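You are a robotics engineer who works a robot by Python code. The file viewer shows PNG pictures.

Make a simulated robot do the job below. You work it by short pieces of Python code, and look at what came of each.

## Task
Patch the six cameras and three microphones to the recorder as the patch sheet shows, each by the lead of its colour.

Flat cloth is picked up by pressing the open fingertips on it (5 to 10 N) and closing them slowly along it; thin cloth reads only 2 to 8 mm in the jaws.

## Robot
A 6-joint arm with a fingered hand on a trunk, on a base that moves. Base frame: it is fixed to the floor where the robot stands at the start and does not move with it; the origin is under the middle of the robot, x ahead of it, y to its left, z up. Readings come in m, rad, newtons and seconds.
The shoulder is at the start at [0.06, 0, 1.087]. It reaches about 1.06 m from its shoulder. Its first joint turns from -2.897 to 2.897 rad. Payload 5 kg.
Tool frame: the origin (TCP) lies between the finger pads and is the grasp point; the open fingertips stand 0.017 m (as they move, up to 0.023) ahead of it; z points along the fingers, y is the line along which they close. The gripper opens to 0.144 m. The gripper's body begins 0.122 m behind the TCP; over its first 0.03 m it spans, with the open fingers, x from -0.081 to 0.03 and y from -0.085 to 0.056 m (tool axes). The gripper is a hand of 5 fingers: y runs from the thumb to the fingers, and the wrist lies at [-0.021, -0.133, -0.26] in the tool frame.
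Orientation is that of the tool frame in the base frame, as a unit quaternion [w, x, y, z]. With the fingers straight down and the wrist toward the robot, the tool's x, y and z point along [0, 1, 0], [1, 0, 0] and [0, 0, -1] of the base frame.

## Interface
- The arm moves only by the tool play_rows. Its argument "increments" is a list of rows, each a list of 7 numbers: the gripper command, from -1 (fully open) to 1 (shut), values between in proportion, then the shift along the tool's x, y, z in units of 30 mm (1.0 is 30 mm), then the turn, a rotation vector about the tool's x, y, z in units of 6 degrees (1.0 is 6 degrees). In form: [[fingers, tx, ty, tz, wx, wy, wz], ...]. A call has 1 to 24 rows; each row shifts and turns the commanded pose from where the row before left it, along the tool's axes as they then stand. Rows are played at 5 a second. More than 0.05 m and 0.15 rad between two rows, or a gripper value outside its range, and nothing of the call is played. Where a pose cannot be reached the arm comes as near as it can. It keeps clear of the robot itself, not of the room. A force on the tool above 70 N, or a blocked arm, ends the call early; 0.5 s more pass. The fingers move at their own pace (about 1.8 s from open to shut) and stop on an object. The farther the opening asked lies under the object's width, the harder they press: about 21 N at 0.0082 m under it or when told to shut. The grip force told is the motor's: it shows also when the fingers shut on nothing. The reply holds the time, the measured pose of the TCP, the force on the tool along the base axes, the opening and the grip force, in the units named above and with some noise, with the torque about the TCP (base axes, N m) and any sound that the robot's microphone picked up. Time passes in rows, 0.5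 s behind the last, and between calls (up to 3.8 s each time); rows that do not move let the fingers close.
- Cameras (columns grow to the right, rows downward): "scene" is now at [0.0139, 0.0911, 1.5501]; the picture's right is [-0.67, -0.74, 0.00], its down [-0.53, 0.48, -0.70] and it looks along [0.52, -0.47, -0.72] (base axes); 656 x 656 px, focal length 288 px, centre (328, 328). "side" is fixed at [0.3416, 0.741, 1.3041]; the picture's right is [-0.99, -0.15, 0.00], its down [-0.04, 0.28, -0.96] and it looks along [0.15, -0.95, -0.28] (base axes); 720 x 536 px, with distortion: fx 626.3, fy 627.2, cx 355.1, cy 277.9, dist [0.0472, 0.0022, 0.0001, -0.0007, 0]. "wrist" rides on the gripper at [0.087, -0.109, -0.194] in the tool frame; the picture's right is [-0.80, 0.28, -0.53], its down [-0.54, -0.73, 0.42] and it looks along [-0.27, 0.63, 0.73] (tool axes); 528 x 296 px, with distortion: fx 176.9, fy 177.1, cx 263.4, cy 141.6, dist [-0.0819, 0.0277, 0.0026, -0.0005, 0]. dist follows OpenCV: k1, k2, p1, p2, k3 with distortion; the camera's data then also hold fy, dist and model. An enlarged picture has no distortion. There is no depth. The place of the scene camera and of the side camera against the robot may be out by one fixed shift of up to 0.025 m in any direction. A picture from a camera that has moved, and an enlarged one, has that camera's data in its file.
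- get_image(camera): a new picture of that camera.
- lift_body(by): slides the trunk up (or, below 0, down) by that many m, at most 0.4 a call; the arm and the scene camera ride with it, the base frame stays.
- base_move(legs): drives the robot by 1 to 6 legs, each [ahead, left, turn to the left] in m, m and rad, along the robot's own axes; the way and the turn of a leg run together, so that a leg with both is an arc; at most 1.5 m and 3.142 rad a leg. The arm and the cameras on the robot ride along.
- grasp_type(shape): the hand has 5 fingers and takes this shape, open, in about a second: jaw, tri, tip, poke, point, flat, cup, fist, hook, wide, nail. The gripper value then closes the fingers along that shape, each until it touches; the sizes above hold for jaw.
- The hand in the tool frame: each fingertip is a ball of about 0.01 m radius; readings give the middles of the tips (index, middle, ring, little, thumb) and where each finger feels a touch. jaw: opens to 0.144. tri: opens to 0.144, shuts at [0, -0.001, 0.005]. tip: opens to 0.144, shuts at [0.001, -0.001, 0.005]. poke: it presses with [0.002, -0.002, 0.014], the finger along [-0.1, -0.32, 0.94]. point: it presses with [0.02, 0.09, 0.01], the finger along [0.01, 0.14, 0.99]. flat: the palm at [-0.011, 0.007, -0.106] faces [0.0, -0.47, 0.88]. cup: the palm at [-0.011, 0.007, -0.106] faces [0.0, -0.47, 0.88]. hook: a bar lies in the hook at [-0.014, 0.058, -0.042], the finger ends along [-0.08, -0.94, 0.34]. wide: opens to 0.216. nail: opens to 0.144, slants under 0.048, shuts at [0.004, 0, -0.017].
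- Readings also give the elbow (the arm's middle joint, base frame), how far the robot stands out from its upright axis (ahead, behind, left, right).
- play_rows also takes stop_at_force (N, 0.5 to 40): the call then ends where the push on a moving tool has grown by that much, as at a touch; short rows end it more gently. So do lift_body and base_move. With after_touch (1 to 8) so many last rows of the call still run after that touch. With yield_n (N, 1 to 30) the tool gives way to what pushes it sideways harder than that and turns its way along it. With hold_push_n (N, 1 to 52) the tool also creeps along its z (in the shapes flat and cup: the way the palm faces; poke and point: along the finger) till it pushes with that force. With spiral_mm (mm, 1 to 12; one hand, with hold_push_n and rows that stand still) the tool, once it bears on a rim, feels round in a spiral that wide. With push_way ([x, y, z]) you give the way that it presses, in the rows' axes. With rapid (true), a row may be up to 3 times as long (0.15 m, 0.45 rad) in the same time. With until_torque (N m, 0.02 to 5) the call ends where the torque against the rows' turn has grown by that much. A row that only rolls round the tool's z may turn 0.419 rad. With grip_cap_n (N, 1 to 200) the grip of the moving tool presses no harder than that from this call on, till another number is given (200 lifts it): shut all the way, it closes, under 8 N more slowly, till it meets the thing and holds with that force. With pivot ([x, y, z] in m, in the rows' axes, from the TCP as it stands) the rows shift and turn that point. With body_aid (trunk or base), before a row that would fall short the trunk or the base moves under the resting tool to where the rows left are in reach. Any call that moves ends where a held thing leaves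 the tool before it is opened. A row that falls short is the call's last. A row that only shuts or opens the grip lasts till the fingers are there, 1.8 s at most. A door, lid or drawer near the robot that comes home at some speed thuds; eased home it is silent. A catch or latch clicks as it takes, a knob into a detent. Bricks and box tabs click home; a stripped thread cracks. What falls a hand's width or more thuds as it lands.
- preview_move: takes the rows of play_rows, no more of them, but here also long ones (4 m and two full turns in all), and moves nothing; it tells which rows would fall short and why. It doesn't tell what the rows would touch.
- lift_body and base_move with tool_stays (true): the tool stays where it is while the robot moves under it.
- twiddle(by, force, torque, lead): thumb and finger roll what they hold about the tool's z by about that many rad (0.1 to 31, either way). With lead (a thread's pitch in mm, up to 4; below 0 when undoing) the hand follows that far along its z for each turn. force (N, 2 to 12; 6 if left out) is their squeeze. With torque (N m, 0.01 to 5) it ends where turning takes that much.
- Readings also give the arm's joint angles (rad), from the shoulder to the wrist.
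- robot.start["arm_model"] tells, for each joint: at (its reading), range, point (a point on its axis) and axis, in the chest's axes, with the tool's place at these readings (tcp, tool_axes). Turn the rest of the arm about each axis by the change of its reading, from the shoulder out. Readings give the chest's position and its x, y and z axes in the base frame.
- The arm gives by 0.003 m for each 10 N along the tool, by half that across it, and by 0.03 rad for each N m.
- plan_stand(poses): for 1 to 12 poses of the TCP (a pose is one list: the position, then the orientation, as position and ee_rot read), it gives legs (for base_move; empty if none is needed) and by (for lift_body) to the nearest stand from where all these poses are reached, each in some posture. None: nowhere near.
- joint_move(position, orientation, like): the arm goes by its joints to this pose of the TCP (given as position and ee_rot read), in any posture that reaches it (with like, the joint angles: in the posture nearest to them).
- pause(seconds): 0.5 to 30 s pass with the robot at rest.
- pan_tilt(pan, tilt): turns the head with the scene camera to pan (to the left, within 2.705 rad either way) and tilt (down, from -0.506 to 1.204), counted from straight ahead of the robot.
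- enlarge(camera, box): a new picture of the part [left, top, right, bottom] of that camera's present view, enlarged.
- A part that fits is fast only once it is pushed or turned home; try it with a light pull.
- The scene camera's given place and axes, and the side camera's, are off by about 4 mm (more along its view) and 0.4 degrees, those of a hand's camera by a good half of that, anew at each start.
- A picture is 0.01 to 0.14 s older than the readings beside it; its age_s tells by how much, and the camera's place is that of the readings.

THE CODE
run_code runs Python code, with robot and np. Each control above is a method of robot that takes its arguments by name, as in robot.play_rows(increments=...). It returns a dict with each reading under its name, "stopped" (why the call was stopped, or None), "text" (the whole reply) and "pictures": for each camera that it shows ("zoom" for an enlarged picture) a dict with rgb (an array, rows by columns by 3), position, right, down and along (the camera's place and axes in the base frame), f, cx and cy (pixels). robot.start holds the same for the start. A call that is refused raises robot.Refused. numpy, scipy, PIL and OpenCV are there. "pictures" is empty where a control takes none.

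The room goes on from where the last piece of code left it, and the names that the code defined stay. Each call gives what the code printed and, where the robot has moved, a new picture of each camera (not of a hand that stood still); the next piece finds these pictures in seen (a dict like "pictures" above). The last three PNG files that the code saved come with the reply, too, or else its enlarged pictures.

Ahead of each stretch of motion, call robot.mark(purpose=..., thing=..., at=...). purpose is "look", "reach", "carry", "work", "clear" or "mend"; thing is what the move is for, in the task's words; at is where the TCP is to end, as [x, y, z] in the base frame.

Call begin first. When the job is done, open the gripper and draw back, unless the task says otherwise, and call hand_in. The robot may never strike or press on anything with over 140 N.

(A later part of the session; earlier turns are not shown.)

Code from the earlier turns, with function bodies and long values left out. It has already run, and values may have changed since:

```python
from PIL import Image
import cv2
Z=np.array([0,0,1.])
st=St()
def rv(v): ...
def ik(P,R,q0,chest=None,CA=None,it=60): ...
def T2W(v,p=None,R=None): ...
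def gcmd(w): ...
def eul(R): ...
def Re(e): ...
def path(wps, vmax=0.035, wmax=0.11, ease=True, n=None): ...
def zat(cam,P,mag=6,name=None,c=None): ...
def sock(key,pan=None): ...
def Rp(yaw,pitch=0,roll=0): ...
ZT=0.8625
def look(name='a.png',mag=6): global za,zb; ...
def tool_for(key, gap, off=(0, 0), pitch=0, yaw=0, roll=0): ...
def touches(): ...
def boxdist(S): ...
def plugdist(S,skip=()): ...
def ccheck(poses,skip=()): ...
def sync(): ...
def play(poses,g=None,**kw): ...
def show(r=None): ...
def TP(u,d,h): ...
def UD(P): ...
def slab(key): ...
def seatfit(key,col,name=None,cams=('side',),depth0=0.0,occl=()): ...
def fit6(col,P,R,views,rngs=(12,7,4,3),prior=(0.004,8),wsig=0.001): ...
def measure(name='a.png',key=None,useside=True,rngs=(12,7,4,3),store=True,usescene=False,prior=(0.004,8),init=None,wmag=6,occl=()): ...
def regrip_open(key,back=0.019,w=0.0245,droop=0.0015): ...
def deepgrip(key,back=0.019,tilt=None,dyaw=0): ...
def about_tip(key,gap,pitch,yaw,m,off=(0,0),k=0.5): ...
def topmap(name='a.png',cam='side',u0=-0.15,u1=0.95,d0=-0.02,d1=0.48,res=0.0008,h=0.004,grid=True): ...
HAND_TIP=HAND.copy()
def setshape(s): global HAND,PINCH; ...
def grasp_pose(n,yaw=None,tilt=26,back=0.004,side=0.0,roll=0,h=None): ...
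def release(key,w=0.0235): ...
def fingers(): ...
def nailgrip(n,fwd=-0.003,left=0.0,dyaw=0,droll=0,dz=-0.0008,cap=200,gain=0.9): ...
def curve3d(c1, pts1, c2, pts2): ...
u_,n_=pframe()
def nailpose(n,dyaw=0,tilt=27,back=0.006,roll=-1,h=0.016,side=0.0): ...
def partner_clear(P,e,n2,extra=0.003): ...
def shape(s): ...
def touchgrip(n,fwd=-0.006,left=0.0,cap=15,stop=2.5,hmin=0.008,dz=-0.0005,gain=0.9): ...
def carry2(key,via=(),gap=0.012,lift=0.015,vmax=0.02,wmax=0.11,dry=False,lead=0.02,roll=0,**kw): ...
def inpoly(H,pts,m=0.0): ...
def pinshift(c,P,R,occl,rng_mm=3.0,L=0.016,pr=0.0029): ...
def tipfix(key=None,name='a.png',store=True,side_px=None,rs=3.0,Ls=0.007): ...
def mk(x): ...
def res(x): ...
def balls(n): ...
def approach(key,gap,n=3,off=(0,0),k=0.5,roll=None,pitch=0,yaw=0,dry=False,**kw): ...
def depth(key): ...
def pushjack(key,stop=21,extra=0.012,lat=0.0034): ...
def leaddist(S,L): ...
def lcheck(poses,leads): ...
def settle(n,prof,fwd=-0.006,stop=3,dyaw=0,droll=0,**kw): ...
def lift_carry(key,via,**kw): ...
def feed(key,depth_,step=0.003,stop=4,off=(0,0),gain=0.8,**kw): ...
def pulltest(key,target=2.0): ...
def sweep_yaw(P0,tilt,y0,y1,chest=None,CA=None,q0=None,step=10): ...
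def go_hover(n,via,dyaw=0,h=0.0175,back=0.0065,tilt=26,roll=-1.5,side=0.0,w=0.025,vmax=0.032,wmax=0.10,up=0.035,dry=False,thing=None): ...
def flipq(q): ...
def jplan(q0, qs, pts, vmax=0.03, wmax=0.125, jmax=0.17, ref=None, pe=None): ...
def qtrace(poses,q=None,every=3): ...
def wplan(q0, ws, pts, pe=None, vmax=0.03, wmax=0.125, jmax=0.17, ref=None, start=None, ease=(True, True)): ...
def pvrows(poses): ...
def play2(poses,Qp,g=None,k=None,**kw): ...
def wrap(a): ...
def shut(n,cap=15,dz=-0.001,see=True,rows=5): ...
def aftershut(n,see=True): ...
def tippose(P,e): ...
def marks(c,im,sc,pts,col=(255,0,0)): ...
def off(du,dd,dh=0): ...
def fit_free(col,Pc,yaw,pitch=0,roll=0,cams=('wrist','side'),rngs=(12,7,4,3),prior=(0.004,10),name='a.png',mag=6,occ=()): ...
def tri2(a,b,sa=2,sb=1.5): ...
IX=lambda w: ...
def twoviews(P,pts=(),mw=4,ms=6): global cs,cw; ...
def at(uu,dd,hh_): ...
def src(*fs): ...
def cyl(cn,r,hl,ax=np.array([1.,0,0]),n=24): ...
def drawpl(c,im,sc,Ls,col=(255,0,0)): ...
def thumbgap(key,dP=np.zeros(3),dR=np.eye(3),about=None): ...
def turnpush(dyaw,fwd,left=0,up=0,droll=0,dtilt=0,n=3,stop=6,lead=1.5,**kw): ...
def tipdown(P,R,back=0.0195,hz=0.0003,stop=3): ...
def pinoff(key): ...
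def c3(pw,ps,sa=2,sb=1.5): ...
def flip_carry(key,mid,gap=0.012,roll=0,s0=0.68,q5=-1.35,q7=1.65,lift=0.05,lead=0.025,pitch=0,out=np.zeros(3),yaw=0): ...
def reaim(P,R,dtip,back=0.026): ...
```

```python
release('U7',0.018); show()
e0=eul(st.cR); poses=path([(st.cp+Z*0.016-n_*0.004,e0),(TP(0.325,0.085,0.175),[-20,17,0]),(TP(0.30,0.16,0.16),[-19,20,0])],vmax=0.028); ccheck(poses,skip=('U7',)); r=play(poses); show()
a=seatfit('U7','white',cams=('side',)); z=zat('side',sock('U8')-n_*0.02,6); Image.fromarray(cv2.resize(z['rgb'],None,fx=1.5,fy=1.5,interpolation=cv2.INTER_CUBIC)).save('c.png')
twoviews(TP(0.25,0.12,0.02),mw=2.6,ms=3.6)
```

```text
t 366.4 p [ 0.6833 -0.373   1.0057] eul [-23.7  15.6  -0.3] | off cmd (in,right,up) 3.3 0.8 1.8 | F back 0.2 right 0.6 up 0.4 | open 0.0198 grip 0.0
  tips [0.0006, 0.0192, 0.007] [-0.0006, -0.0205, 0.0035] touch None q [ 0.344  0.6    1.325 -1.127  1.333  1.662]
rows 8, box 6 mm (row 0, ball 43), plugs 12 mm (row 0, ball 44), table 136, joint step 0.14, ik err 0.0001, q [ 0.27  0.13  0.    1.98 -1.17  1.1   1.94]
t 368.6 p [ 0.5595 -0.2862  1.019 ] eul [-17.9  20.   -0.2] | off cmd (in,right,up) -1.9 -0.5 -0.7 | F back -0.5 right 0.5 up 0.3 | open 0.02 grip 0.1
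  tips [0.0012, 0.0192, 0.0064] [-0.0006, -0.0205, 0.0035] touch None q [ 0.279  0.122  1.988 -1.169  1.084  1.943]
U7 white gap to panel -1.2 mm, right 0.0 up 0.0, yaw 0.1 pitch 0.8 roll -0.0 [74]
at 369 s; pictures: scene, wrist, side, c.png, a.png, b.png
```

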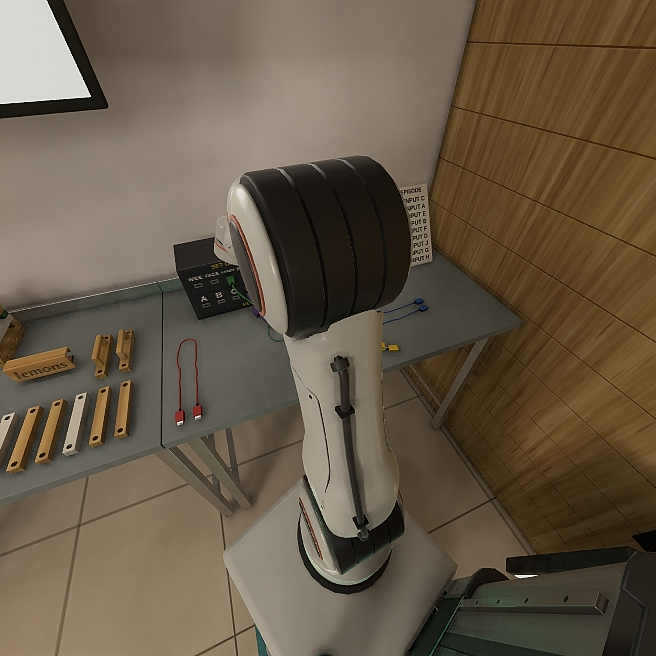

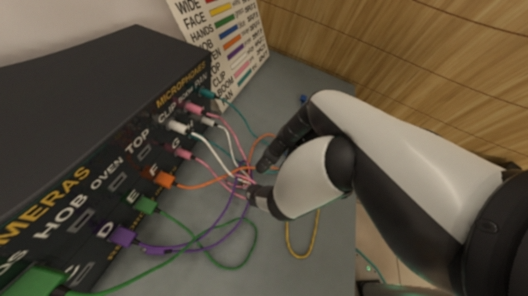

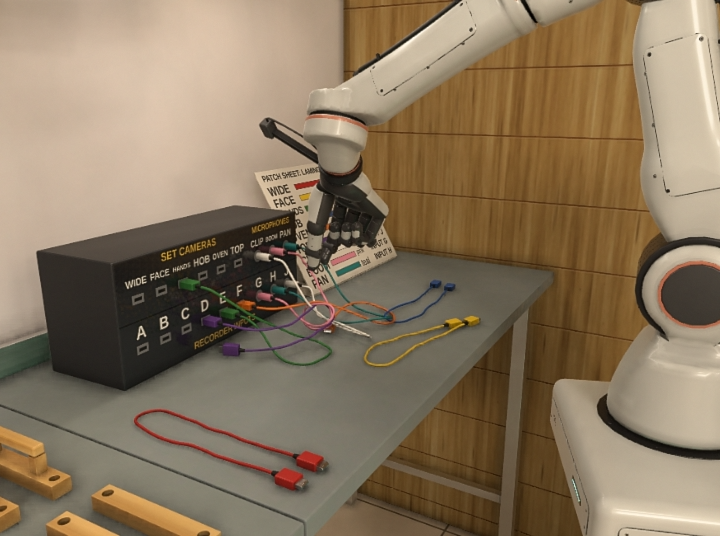

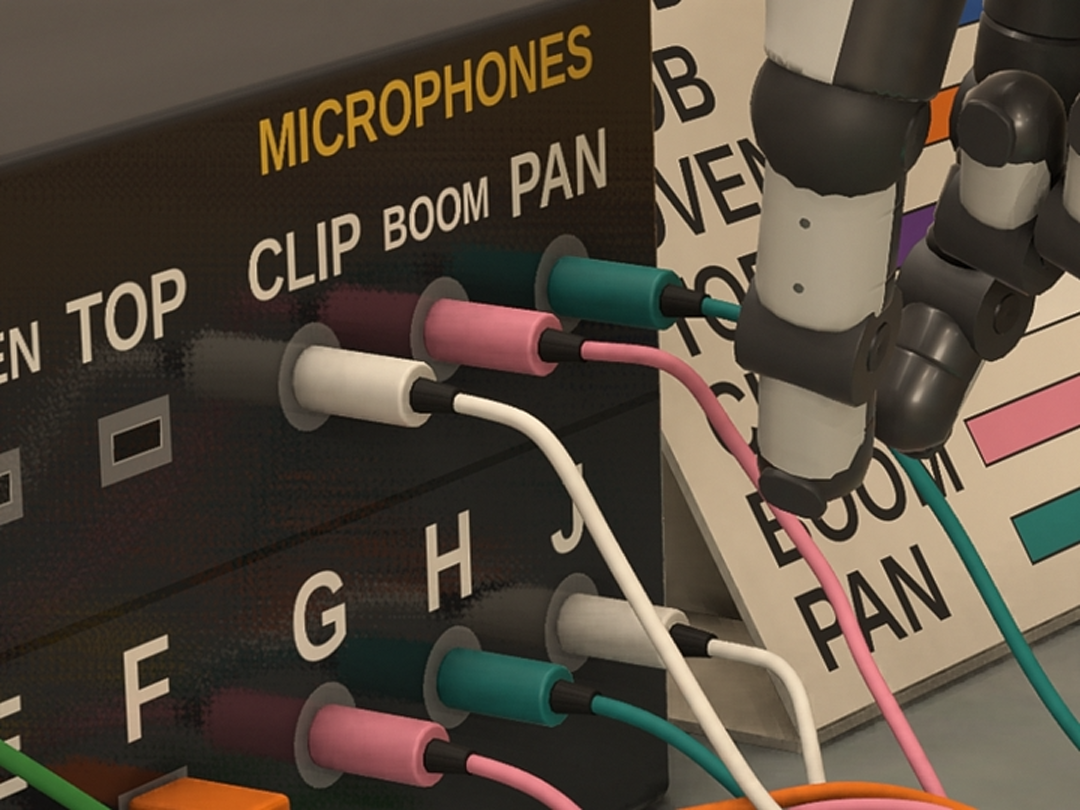

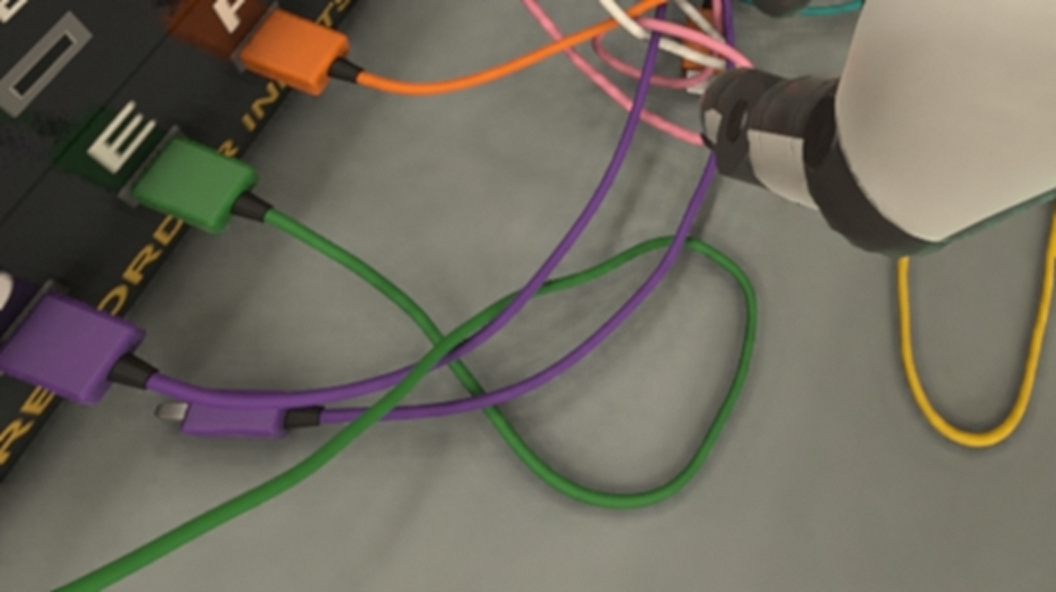

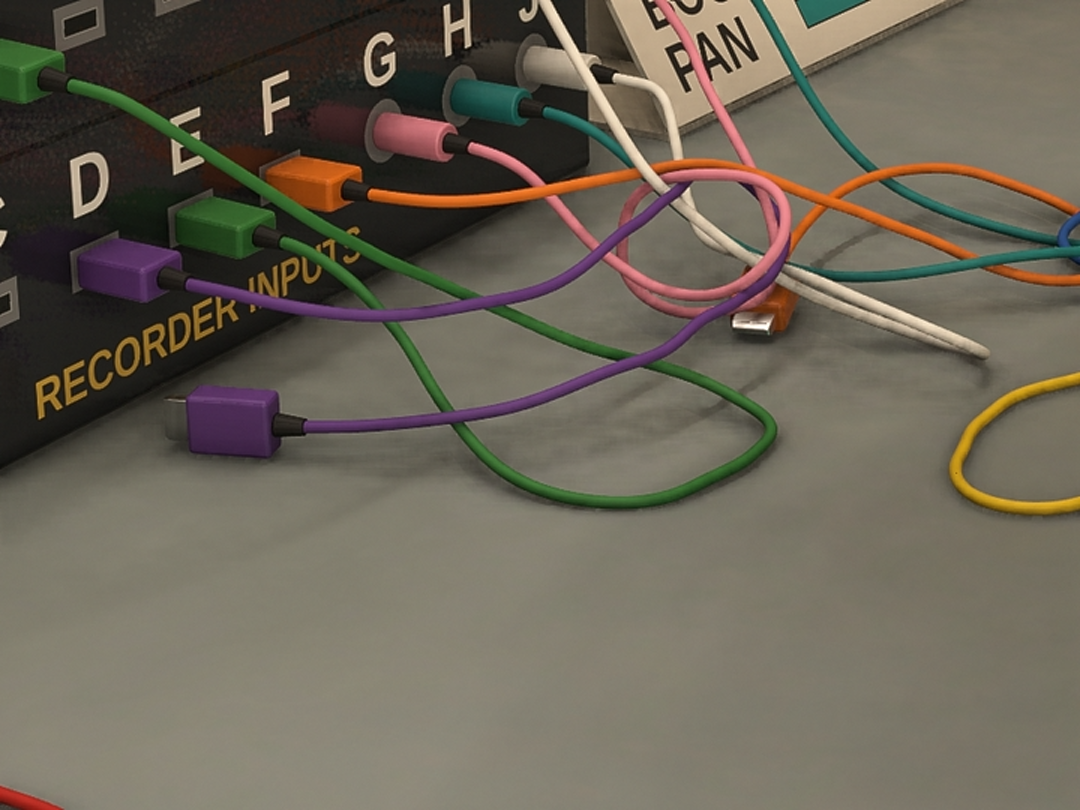

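```python
print('U3 leg'); GU=c3([(80,582),(200,522),(300,472),(370,415),(440,348),(520,298),(590,272),(680,243),(748,290)],[(68,88),(120,105),(190,150),(270,195),(350,242),(460,292),(540,325),(620,355),(700,380),(760,412),(772,430)])
print('D leg'); PD=c3([(160,385),(260,398),(380,382),(460,350),(520,300),(590,205),(635,120),(655,40)],[(188,285),(280,303),(380,315),(480,303),(550,285),(610,245),(660,205),(690,180)])
print('purple2 leg'); P2=c3([(322,416),(400,413),(490,400),(550,372),(610,322),(660,270),(690,215),(712,165)],[(305,427),(400,423),(500,410),(580,380),(660,352),(710,315),(750,295),(780,260)])
print('E leg'); GE=c3([(272,215),(340,255),(410,310),(450,355),(500,420),(550,475),(620,500),(690,470),(740,380)],[(280,242),(330,265),(380,308),(420,370),(460,430),(510,475),(600,502),(680,492),(750,458),(772,430)])
print('F leg'); OF=c3([(362,78),(430,88),(510,68),(600,28),(655,3)],[(370,195),(450,202),(540,195),(620,177),(700,163),(770,175)])
Pc,Rw=fit_free('purple',TP(0.197,0.04,0.01),-19,0,90,prior=(0.006,10),rngs=(16,10,6,3,3),name='c.png'); PP=(Pc,Rw)
```

```text
U3 leg
[0.152 0.07  0.112] 0.1
[0.166 0.081 0.099] 0.0
[0.18  0.093 0.085] 0.2
[0.196 0.099 0.073] 0.2
[0.217 0.106 0.058] 0.1
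[0.239 0.12  0.042] 0.4
[0.257 0.137 0.029] 0.1
[0.282 0.164 0.012] 0.2
[0.277 0.195 0.003] 0.0
D leg
[0.184 0.04  0.054] 0.0
[0.19  0.066 0.051] 0.2
[0.204 0.093 0.047] 0.2
[0.219 0.11  0.048] 0.1
[0.238 0.12  0.047] 0.2
[0.272 0.128 0.048] 0.2
[0.304 0.131 0.054] 0.2
[0.336 0.125 0.053] 0.1
purple2 leg
[0.192 0.075 0.01 ] 0.1
[0.2   0.098 0.012] 0.2
[0.212 0.123 0.016] 0.2
[0.226 0.137 0.019] 0.3
[0.246 0.15  0.023] 0.3
[0.267 0.16  0.025] 0.0
[0.288 0.163 0.028] 0.0
[0.308 0.164 0.029] 0.1
E leg
[0.233 0.038 0.052] 0.3
[0.23  0.062 0.047] 0.1
[0.225 0.088 0.032] 0.1
[0.219 0.105 0.019] 0.2
[0.209 0.128 0.009] 0.1
[0.2   0.151 0.005] 0.4
[0.201 0.176 0.003] 0.3
[0.217 0.195 0.003] 0.0
[0.248 0.203 0.003] 0.2
F leg
[0.281 0.038 0.055] 0.1
[0.286 0.06  0.055] 0.2
[0.304 0.081 0.054] 0.2
[0.33  0.104 0.057] 0.2
[0.348 0.119 0.058] 0.2
purple centre [0.1918 0.0466 0.0063] ypr [-2.2 -0.7 90.8] [5, 102] 0.03
at 369 s; pictures: c.png
```

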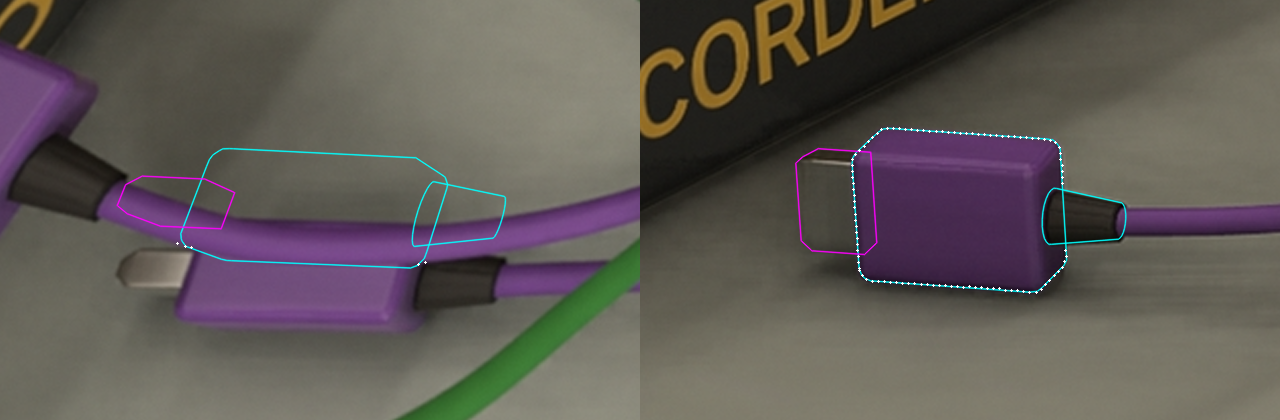

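```python
def hand_tip(w):
    H=HAND_TIP.copy(); dw=(0.024-w)/2
    H[:6,1]+=dw*np.array([1,0.9,0.75,0.6,0.45,0.3]); H[9:14,1]-=dw*np.array([1,0.95,0.85,0.7,0.5])
    for i in range(43,len(H)): H[i,1]-=np.sign(H[i,1])*dw
    return H
print(HAND_TIP[41:].round(4))
P2a=np.array(P2); sP=np.r_[0,np.cumsum(np.linalg.norm(np.diff(P2a,axis=0),axis=1))]
def onlead(s): return np.array([np.interp(s,sP,P2a[:,k]) for k in range(3)])
H=hand_tip(0.012); res_=[]
for s in (0.012,0.022,0.032,0.042,0.052,0.07,0.085):
    G=onlead(s); t=onlead(max(0,s-0.01))-onlead(s+0.01); yl=np.degrees(np.arctan2(t[1],t[0])); G[2]=max(G[2],ZT+0.0135); best=[]
    for y in yl+np.array([-25,-12,0,12,25]):
        for tl in (15,22,28,34,39):
            for ro in (-30,-20,-10,0,10):
                P,e=tippose(G,[y,tl,ro]); S=np.c_[P+H[:,:3]@Re(e).T,H[:,3]]
                tb=(S[:,2]-S[:,3]).min()-ZT
                if tb<-0.0015: continue
                c=[leaddist(S,L).min() for L in (GU,PD,GE,OF)]
                best.append((min(c),round(y-yl),tl,ro,np.round(np.array(c)*1000).astype(int).tolist(),round(tb*1000),round(boxdist(S).min()*1000),round(plugdist(S).min()*1000)))
    best.sort(key=lambda b:-b[0]); print(s,UD(G).round(3),round(yl))
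    for b in best[:3]: print('   ',b[1:])
```

```text
[[ 0.091 -0.118 -0.205  0.02 ]
 [-0.004 -0.027  0.012  0.006]
 [ 0.004 -0.027  0.012  0.006]
 [ 0.     0.024  0.012  0.006]]
0.012 [0.196 0.086 0.013] 1
    (25, 34, 0, [-6, -7, -6, 18], -1, 51, 15)
    (25, 28, 0, [-5, -8, -9, 19], -1, 48, 11)
    (25, 39, 0, [-9, -4, -4, 17], -1, 54, 19)
0.022 [0.199 0.096 0.013] 4
    (25, 39, 10, [-8, -5, -1, 10], -1, 51, 19)
    (0, 39, 10, [-8, -7, -3, 22], -1, 77, 39)
    (25, 22, 0, [-8, -7, -8, 21], -1, 52, 14)
0.032 [0.204 0.105 0.013] 6
    (25, 39, 10, [-5, -5, -3, 11], -1, 57, 23)
    (-25, 15, 0, [-4, -4, -6, 41], -1, 62, 57)
    (0, 39, 10, [-6, -7, -5, 23], -1, 84, 44)
0.042 [0.208 0.114 0.015] 7
    (-12, 15, 0, [-2, -4, -5, 35], 0, 95, 57)
    (-12, 22, 0, [-3, -6, -5, 37], 0, 100, 62)
    (0, 39, 10, [-5, -6, -5, 24], 0, 92, 52)
0.052 [0.212 0.123 0.016] 15
    (0, 15, 0, [-1, -2, -2, 29], 2, 86, 48)
    (12, 15, 0, [3, -3, -5, 27], 2, 76, 41)
    (-12, 15, 0, [-6, -4, 0, 34], 2, 97, 58)
0.07 [0.224 0.136 0.019] 29
    (25, 15, 0, [-2, -1, 3, 19], 4, 73, 35)
    (12, 15, 10, [2, -3, 6, 18], 2, 72, 34)
    (12, 15, 0, [-4, -2, 3, 26], 4, 80, 43)
0.085 [0.236 0.144 0.021] 39
    (12, 15, 10, [-2, -3, 18, 10], 5, 75, 36)
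    (25, 15, 10, [-2, -3, 11, 4], 5, 70, 32)
    (-12, 15, 10, [-6, -5, 14, 15], 5, 90, 49)
at 369 s; pictures: none, as the robot has not moved
```

```python
G=onlead(0.071); eL=[28,18,-6]; RL=Re(eL); side=Rp(29)@[0,1,0]
H1=G+side*0.026+Z*0.05; H2=G+side*0.017+Z*0.017
poses=path([(tippose(TP(0.245,0.175,0.115),[10,19,-3])[0],[10,19,-3]),tippose(H1,eL),tippose(H2,eL)],vmax=0.028,wmax=0.12)
ccheck(poses); _=qtrace(poses,every=2); lcheck(poses,[GU,PD,P2,GE,OF]); t=pvrows(poses); print(t)
if 'every row' in t:
    robot.mark(purpose='reach',thing='purple lead, to draw its loose plug out from under the panel',at=list(tippose(G,eL)[0]))
    r=play(poses,gcmd(0.013)); show()
    twoviews(G,pts=[G],mw=4,ms=6); print([UD(T2W(st.r['fingertips'][i])).round(4) for i in (0,4)],UD(G))
```

```text
rows 11, box 107 mm (row 10, ball 13), plugs 75 mm (row 10, ball 11), table 19, joint step 0.19, ik err 0.0001, q [ 0.29  0.21  0.    2.27 -1.9   0.4   2.5 ]
0 [0.295 0.162 0.158] [-16.  20.  -0.] [ 0.27  0.12  2.   -1.17  1.07  1.94]
2 [0.273 0.169 0.145] [-5. 20. -1.] [ 0.26  0.06  2.11 -1.18  0.9   1.92]
4 [0.251 0.175 0.124] [ 8. 19. -3.] [ 0.26  0.03  2.21 -1.24  0.7   1.94]
6 [0.227 0.171 0.101] [20. 18. -5.] [ 0.27  0.04  2.27 -1.38  0.51  2.02]
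8 [0.209 0.155 0.062] [28. 18. -6.] [ 0.27  0.15  2.27 -1.73  0.4   2.33]
10 [0.215 0.15  0.04 ] [28. 18. -6.] [ 0.29  0.21  2.27 -1.9   0.4   2.5 ]
10 [0.215 0.15  0.04 ] [28. 18. -6.] [ 0.29  0.21  2.27 -1.9   0.4   2.5 ]
leads [[105, 89, 110, 132, 92], [99, 84, 104, 128, 92], [93, 77, 97, 122, 91], [87, 70, 87, 111, 91], [79, 63, 78, 99, 91], [66, 55, 69, 87, 92], [51, 45, 60, 75, 89], [31, 29, 48, 60, 83], [13, 11, 25, 35, 72], [3, 0, 10, 19, 58], [0, -3, 6, 13, 53]]
every row is in reach
t 371.2 p [ 0.5989 -0.2092  0.8963] eul [29.1 17.9 -6. ] | off cmd (in,right,up) 0.5 -1.1 -3.4 | F back -0.5 right -0.1 up 0.3 | open 0.0104 grip 0.1
  tips [0.0009, 0.0163, 0.0053] [0.0, -0.0182, 0.0042] touch None q [ 0.298  0.211  2.272 -1.946  0.382  2.532]
[array([0.2236, 0.1359, 0.0335]), array([0.2007, 0.1616, 0.0308])] [0.2248 0.1365 0.0189]
at 371 s; pictures: scene, wrist, side, a.png, b.png
```

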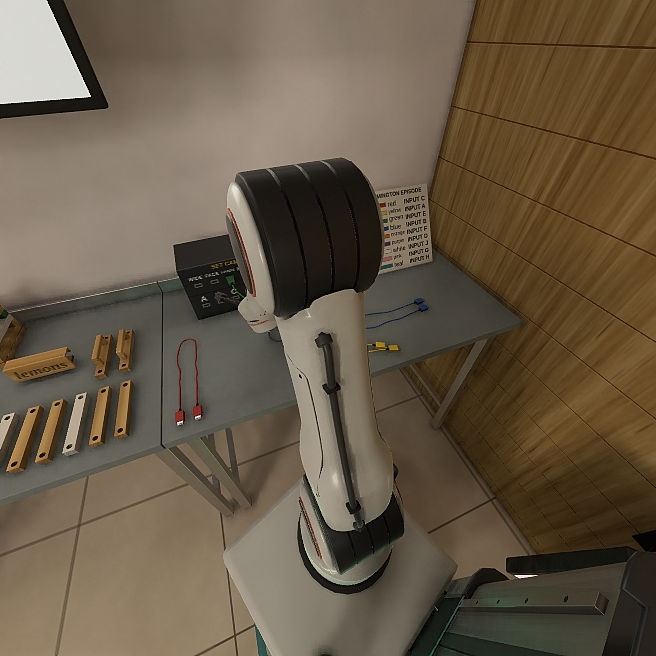

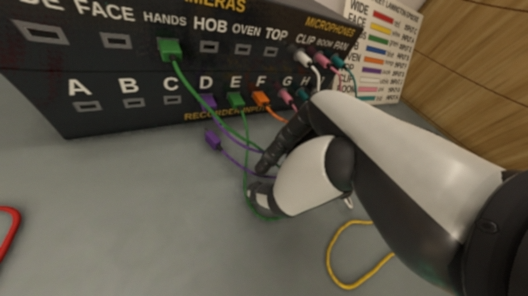

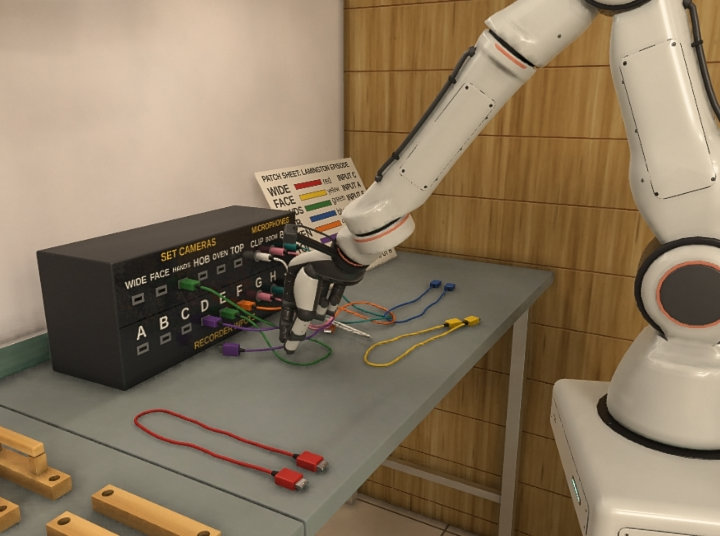

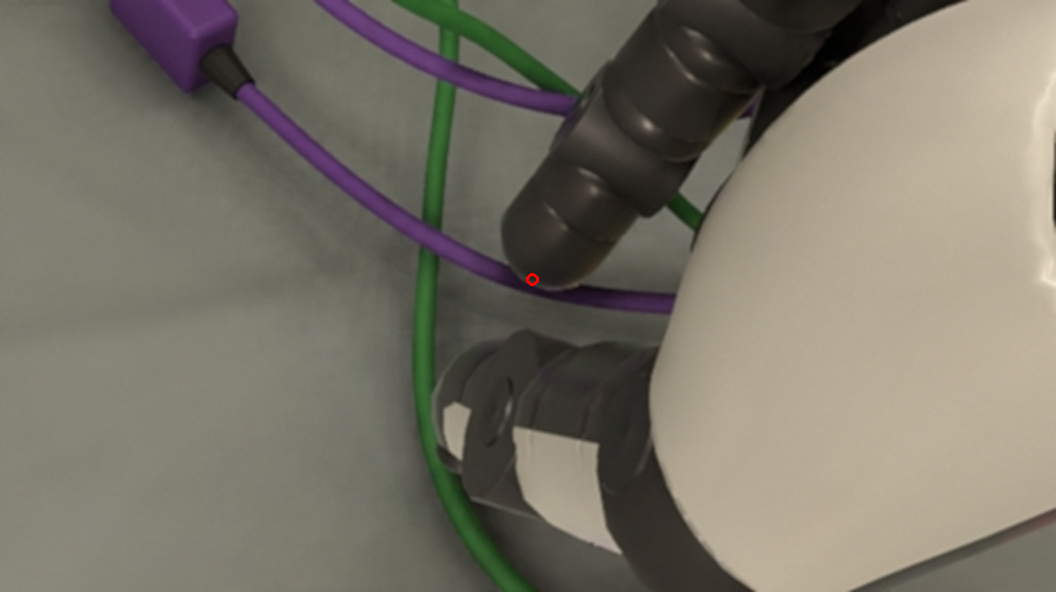

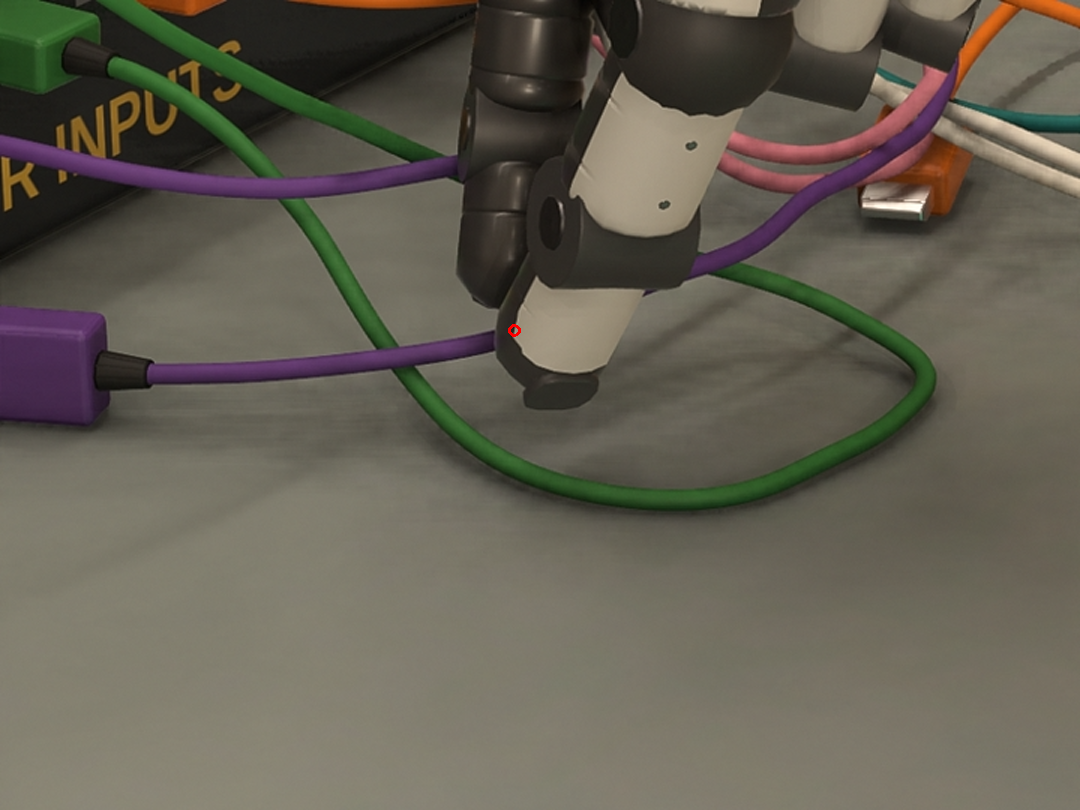

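```python
T=np.array(st.r['fingertips'])[[0,4]].mean(0); Gc=G.copy(); Gc[2]=ZT+0.0165
d=Gc-T2W(T); dz=Z*d[2]; dh=d-dz
poses=[(st.cp+dh*a+dz*b,st.cR) for a,b in ((0.35,0.0),(0.75,0.15),(0.97,0.45),(1,0.8),(1,1.0))]
r=play(poses,stop_at_force=3); show()
twoviews(G,pts=[G],mw=4,ms=6); print([UD(T2W(st.r['fingertips'][i])).round(4) for i in (0,4)],UD(G))
```

```text
t 372.9 p [ 0.6042 -0.2259  0.8818] eul [29.  17.9 -6.2] | off cmd (in,right,up) -1.3 0.3 -2.3 | F back 0.2 right 1.0 up 0.0 | open 0.0104 grip 0.0
  tips [0.0009, 0.0163, 0.0053] [0.0, -0.0182, 0.0042] touch None q [ 0.332  0.265  2.246 -2.068  0.372  2.639]
[array([0.2377, 0.1255, 0.0191]), array([0.2147, 0.1511, 0.0163])] [0.2248 0.1365 0.0189]
at 373 s; pictures: scene, wrist, side, a.png, b.png
```

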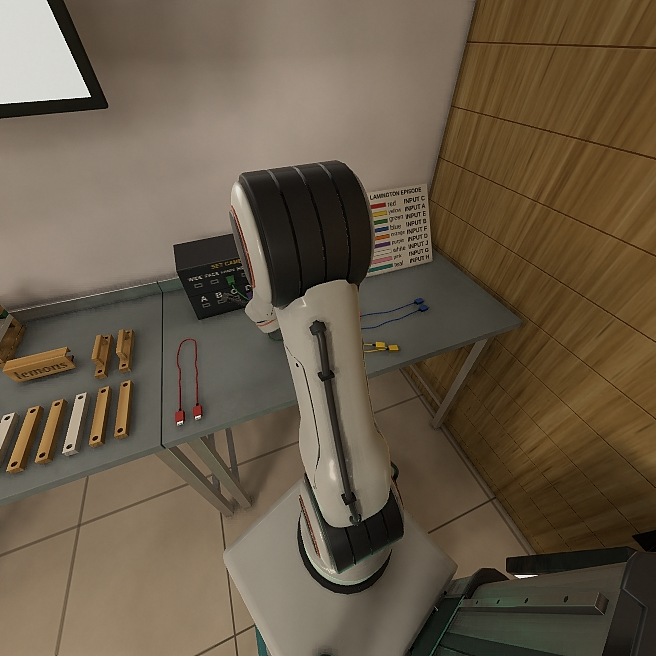

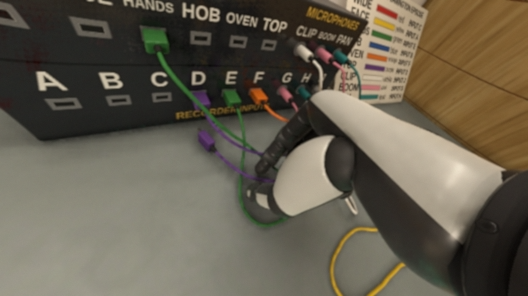

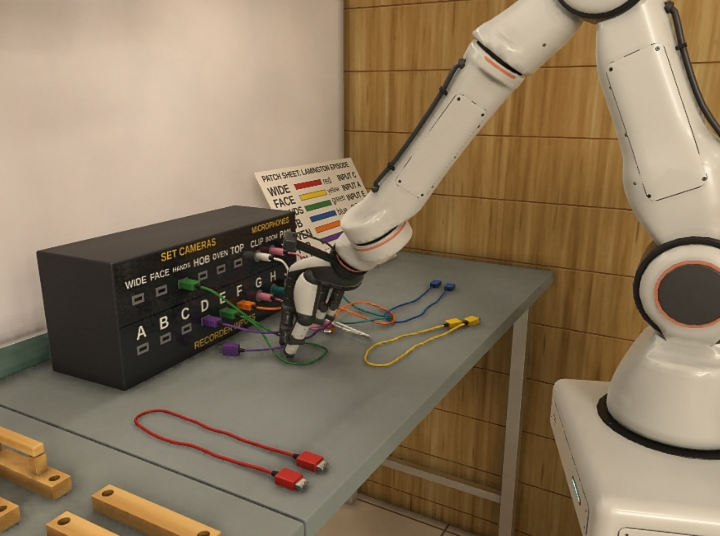

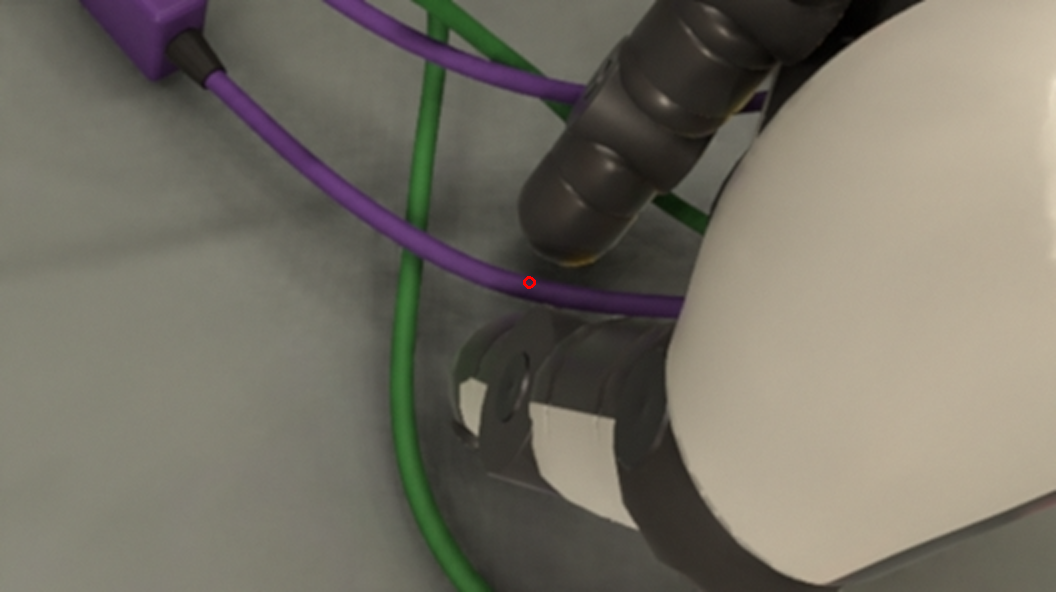

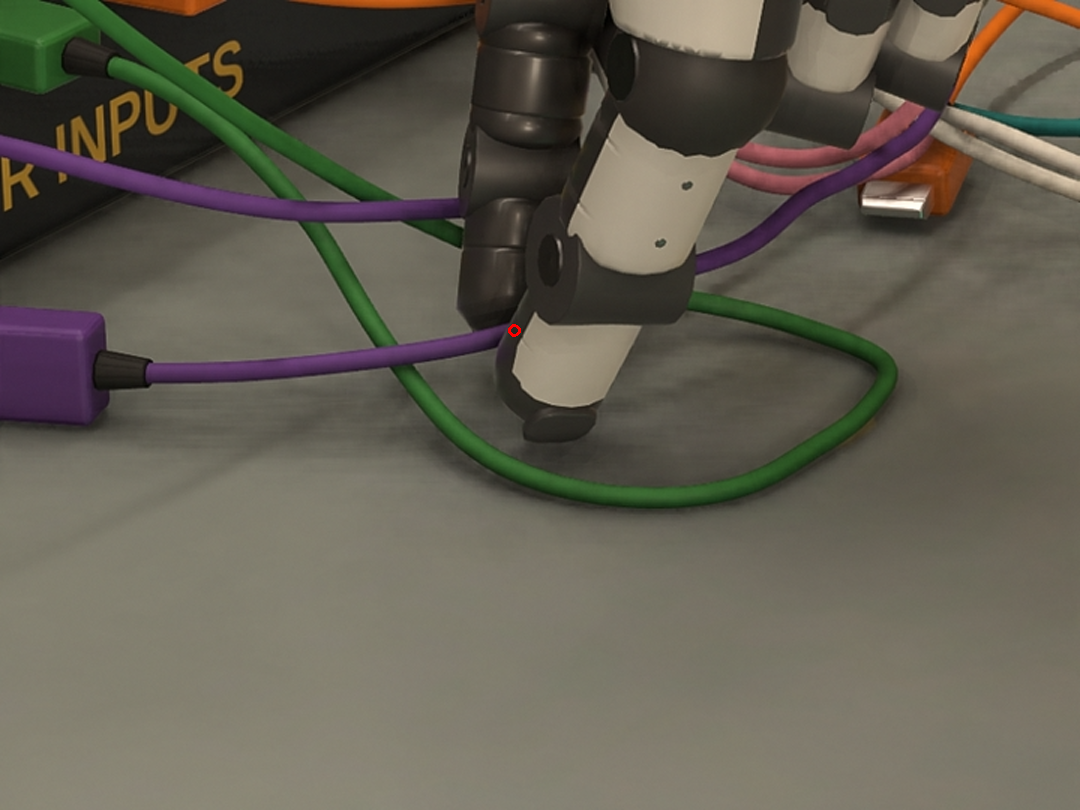

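```python
r=play([(st.cp+Z*0.0005,st.cR)]*3,1,grip_cap_n=8); show()
eT=[72,24,8]; GT=TP(0.245,0.24,0.10); P1,_=tippose(GT,eT); qg,err=ik(P1,Re(eT),[0.6,0.2,0,2.1,-2.0,-0.6,2.4]); print(qg.round(2),err)
poses,Qp=wplan(st.q.copy(),[(0.4,(-1.95,0,2.5)),(1,qg[4:7])],[(0.25,TP(0.233,0.175,0.034)),(0.6,TP(0.247,0.222,0.065)),(1.0,GT)],pe=(P1,Re(eT)),vmax=0.016,wmax=0.1)
ccheck(poses); _=qtrace(poses,every=2); print(pvrows(poses)); look()
```

```text
t 374.2 p [ 0.6042 -0.2259  0.8818] eul [29.  17.9 -6.2] | off cmd (in,right,up) -1.3 0.3 -2.8 | F back 0.1 right -0.2 up 0.2 | open 0.0 grip 7.8
  tips [0.002, 0.0073, 0.0062] [0.0001, -0.0096, 0.0052] touch None q [ 0.332  0.265  2.246 -2.066  0.372  2.637]
[ 0.78  0.15  0.    2.09 -2.04 -0.91  2.43] 7.391607751418405e-05
rows 14, box 99 mm (row 0, ball 13), plugs 61 mm (row 0, ball 13), table 5, joint step 0.14, ik err 0.0001, q [ 0.78  0.15  0.    2.09 -2.04 -0.91  2.43]
0 [0.228 0.144 0.026] [28. 18. -5.] [ 0.33  0.25  2.25 -2.    0.36  2.58]
2 [0.233 0.17  0.035] [31. 18. -2.] [ 0.4   0.17  2.3  -1.96  0.2   2.53]
4 [0.241 0.196 0.049] [35. 20.  1.] [ 0.5   0.09  2.35 -1.96  0.02  2.52]
6 [0.249 0.22  0.067] [42. 21.  3.] [ 0.62  0.03  2.36 -1.95 -0.22  2.47]
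8 [0.25  0.231 0.083] [52. 23.  5.] [ 0.71  0.04  2.29 -1.97 -0.5   2.44]
10 [0.249 0.237 0.095] [62. 24.  7.] [ 0.76  0.09  2.2  -2.   -0.73  2.43]
12 [0.248 0.239 0.103] [71. 24.  8.] [ 0.78  0.14  2.11 -2.03 -0.88  2.43]
13 [0.247 0.239 0.104] [72. 24.  8.] [ 0.78  0.15  2.09 -2.04 -0.91  2.43]
every row is in reach
at 374 s; pictures: scene, wrist, side, a.png
```

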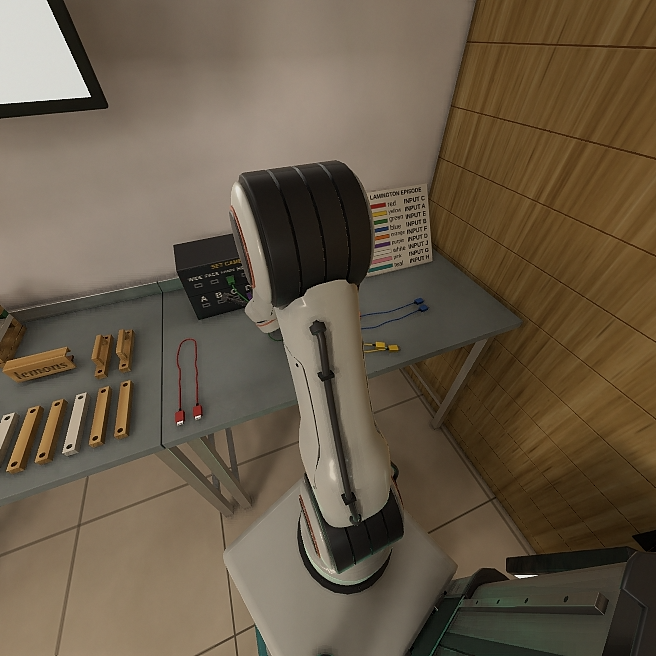

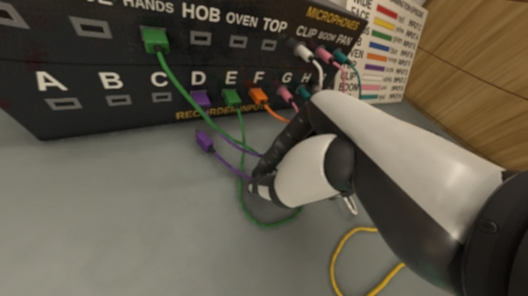

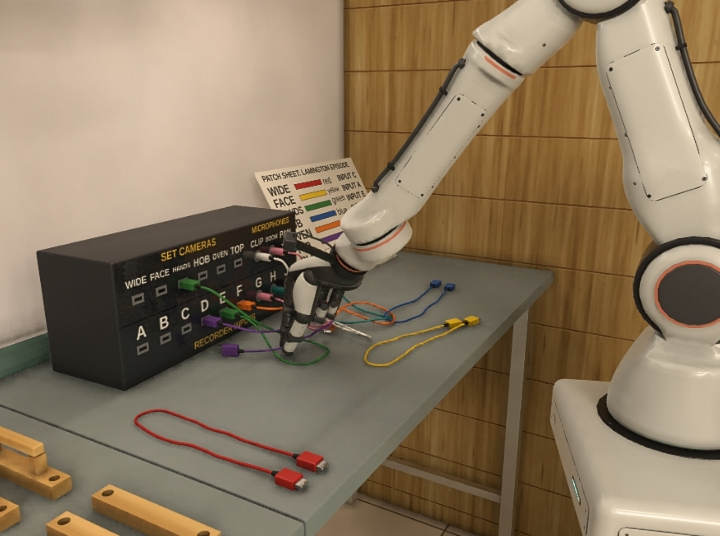

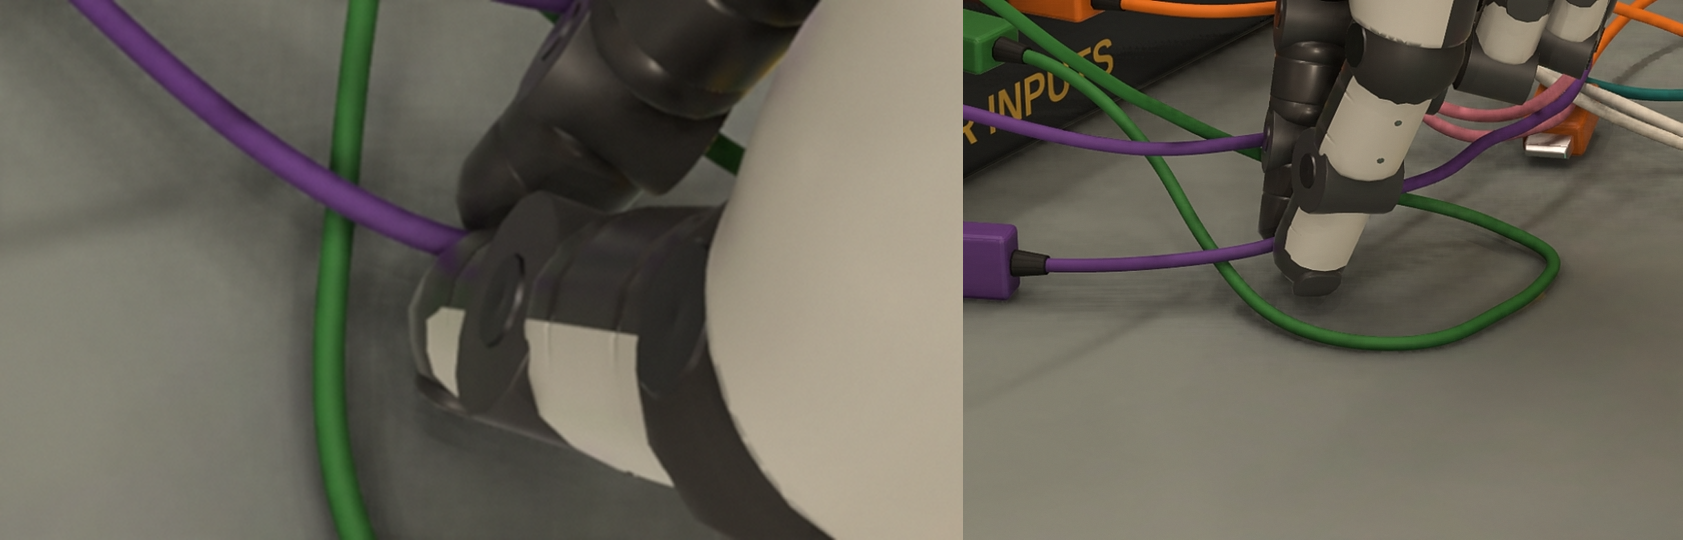

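```python
robot.mark(purpose='carry',thing='purple lead, loose plug out from under the panel',at=list(P1))
r=play(poses[:3],1); show(); twoviews(TP(0.215,0.13,0.025),mw=3.2,ms=5)
```

```text
t 375.4 p [ 0.5715 -0.2224  0.8945] eul [32.3 18.2 -1.8] | off cmd (in,right,up) -1.5 2.0 -0.7 | F back -0.5 right 0.3 up 0.3 | open 0.0 grip 8.1
  tips [0.002, 0.0073, 0.0062] [-0.0003, -0.0112, 0.0047] touch None q [ 0.415  0.171  2.304 -1.988  0.187  2.546]
at 375 s; pictures: scene, wrist, side, a.png, b.png
```

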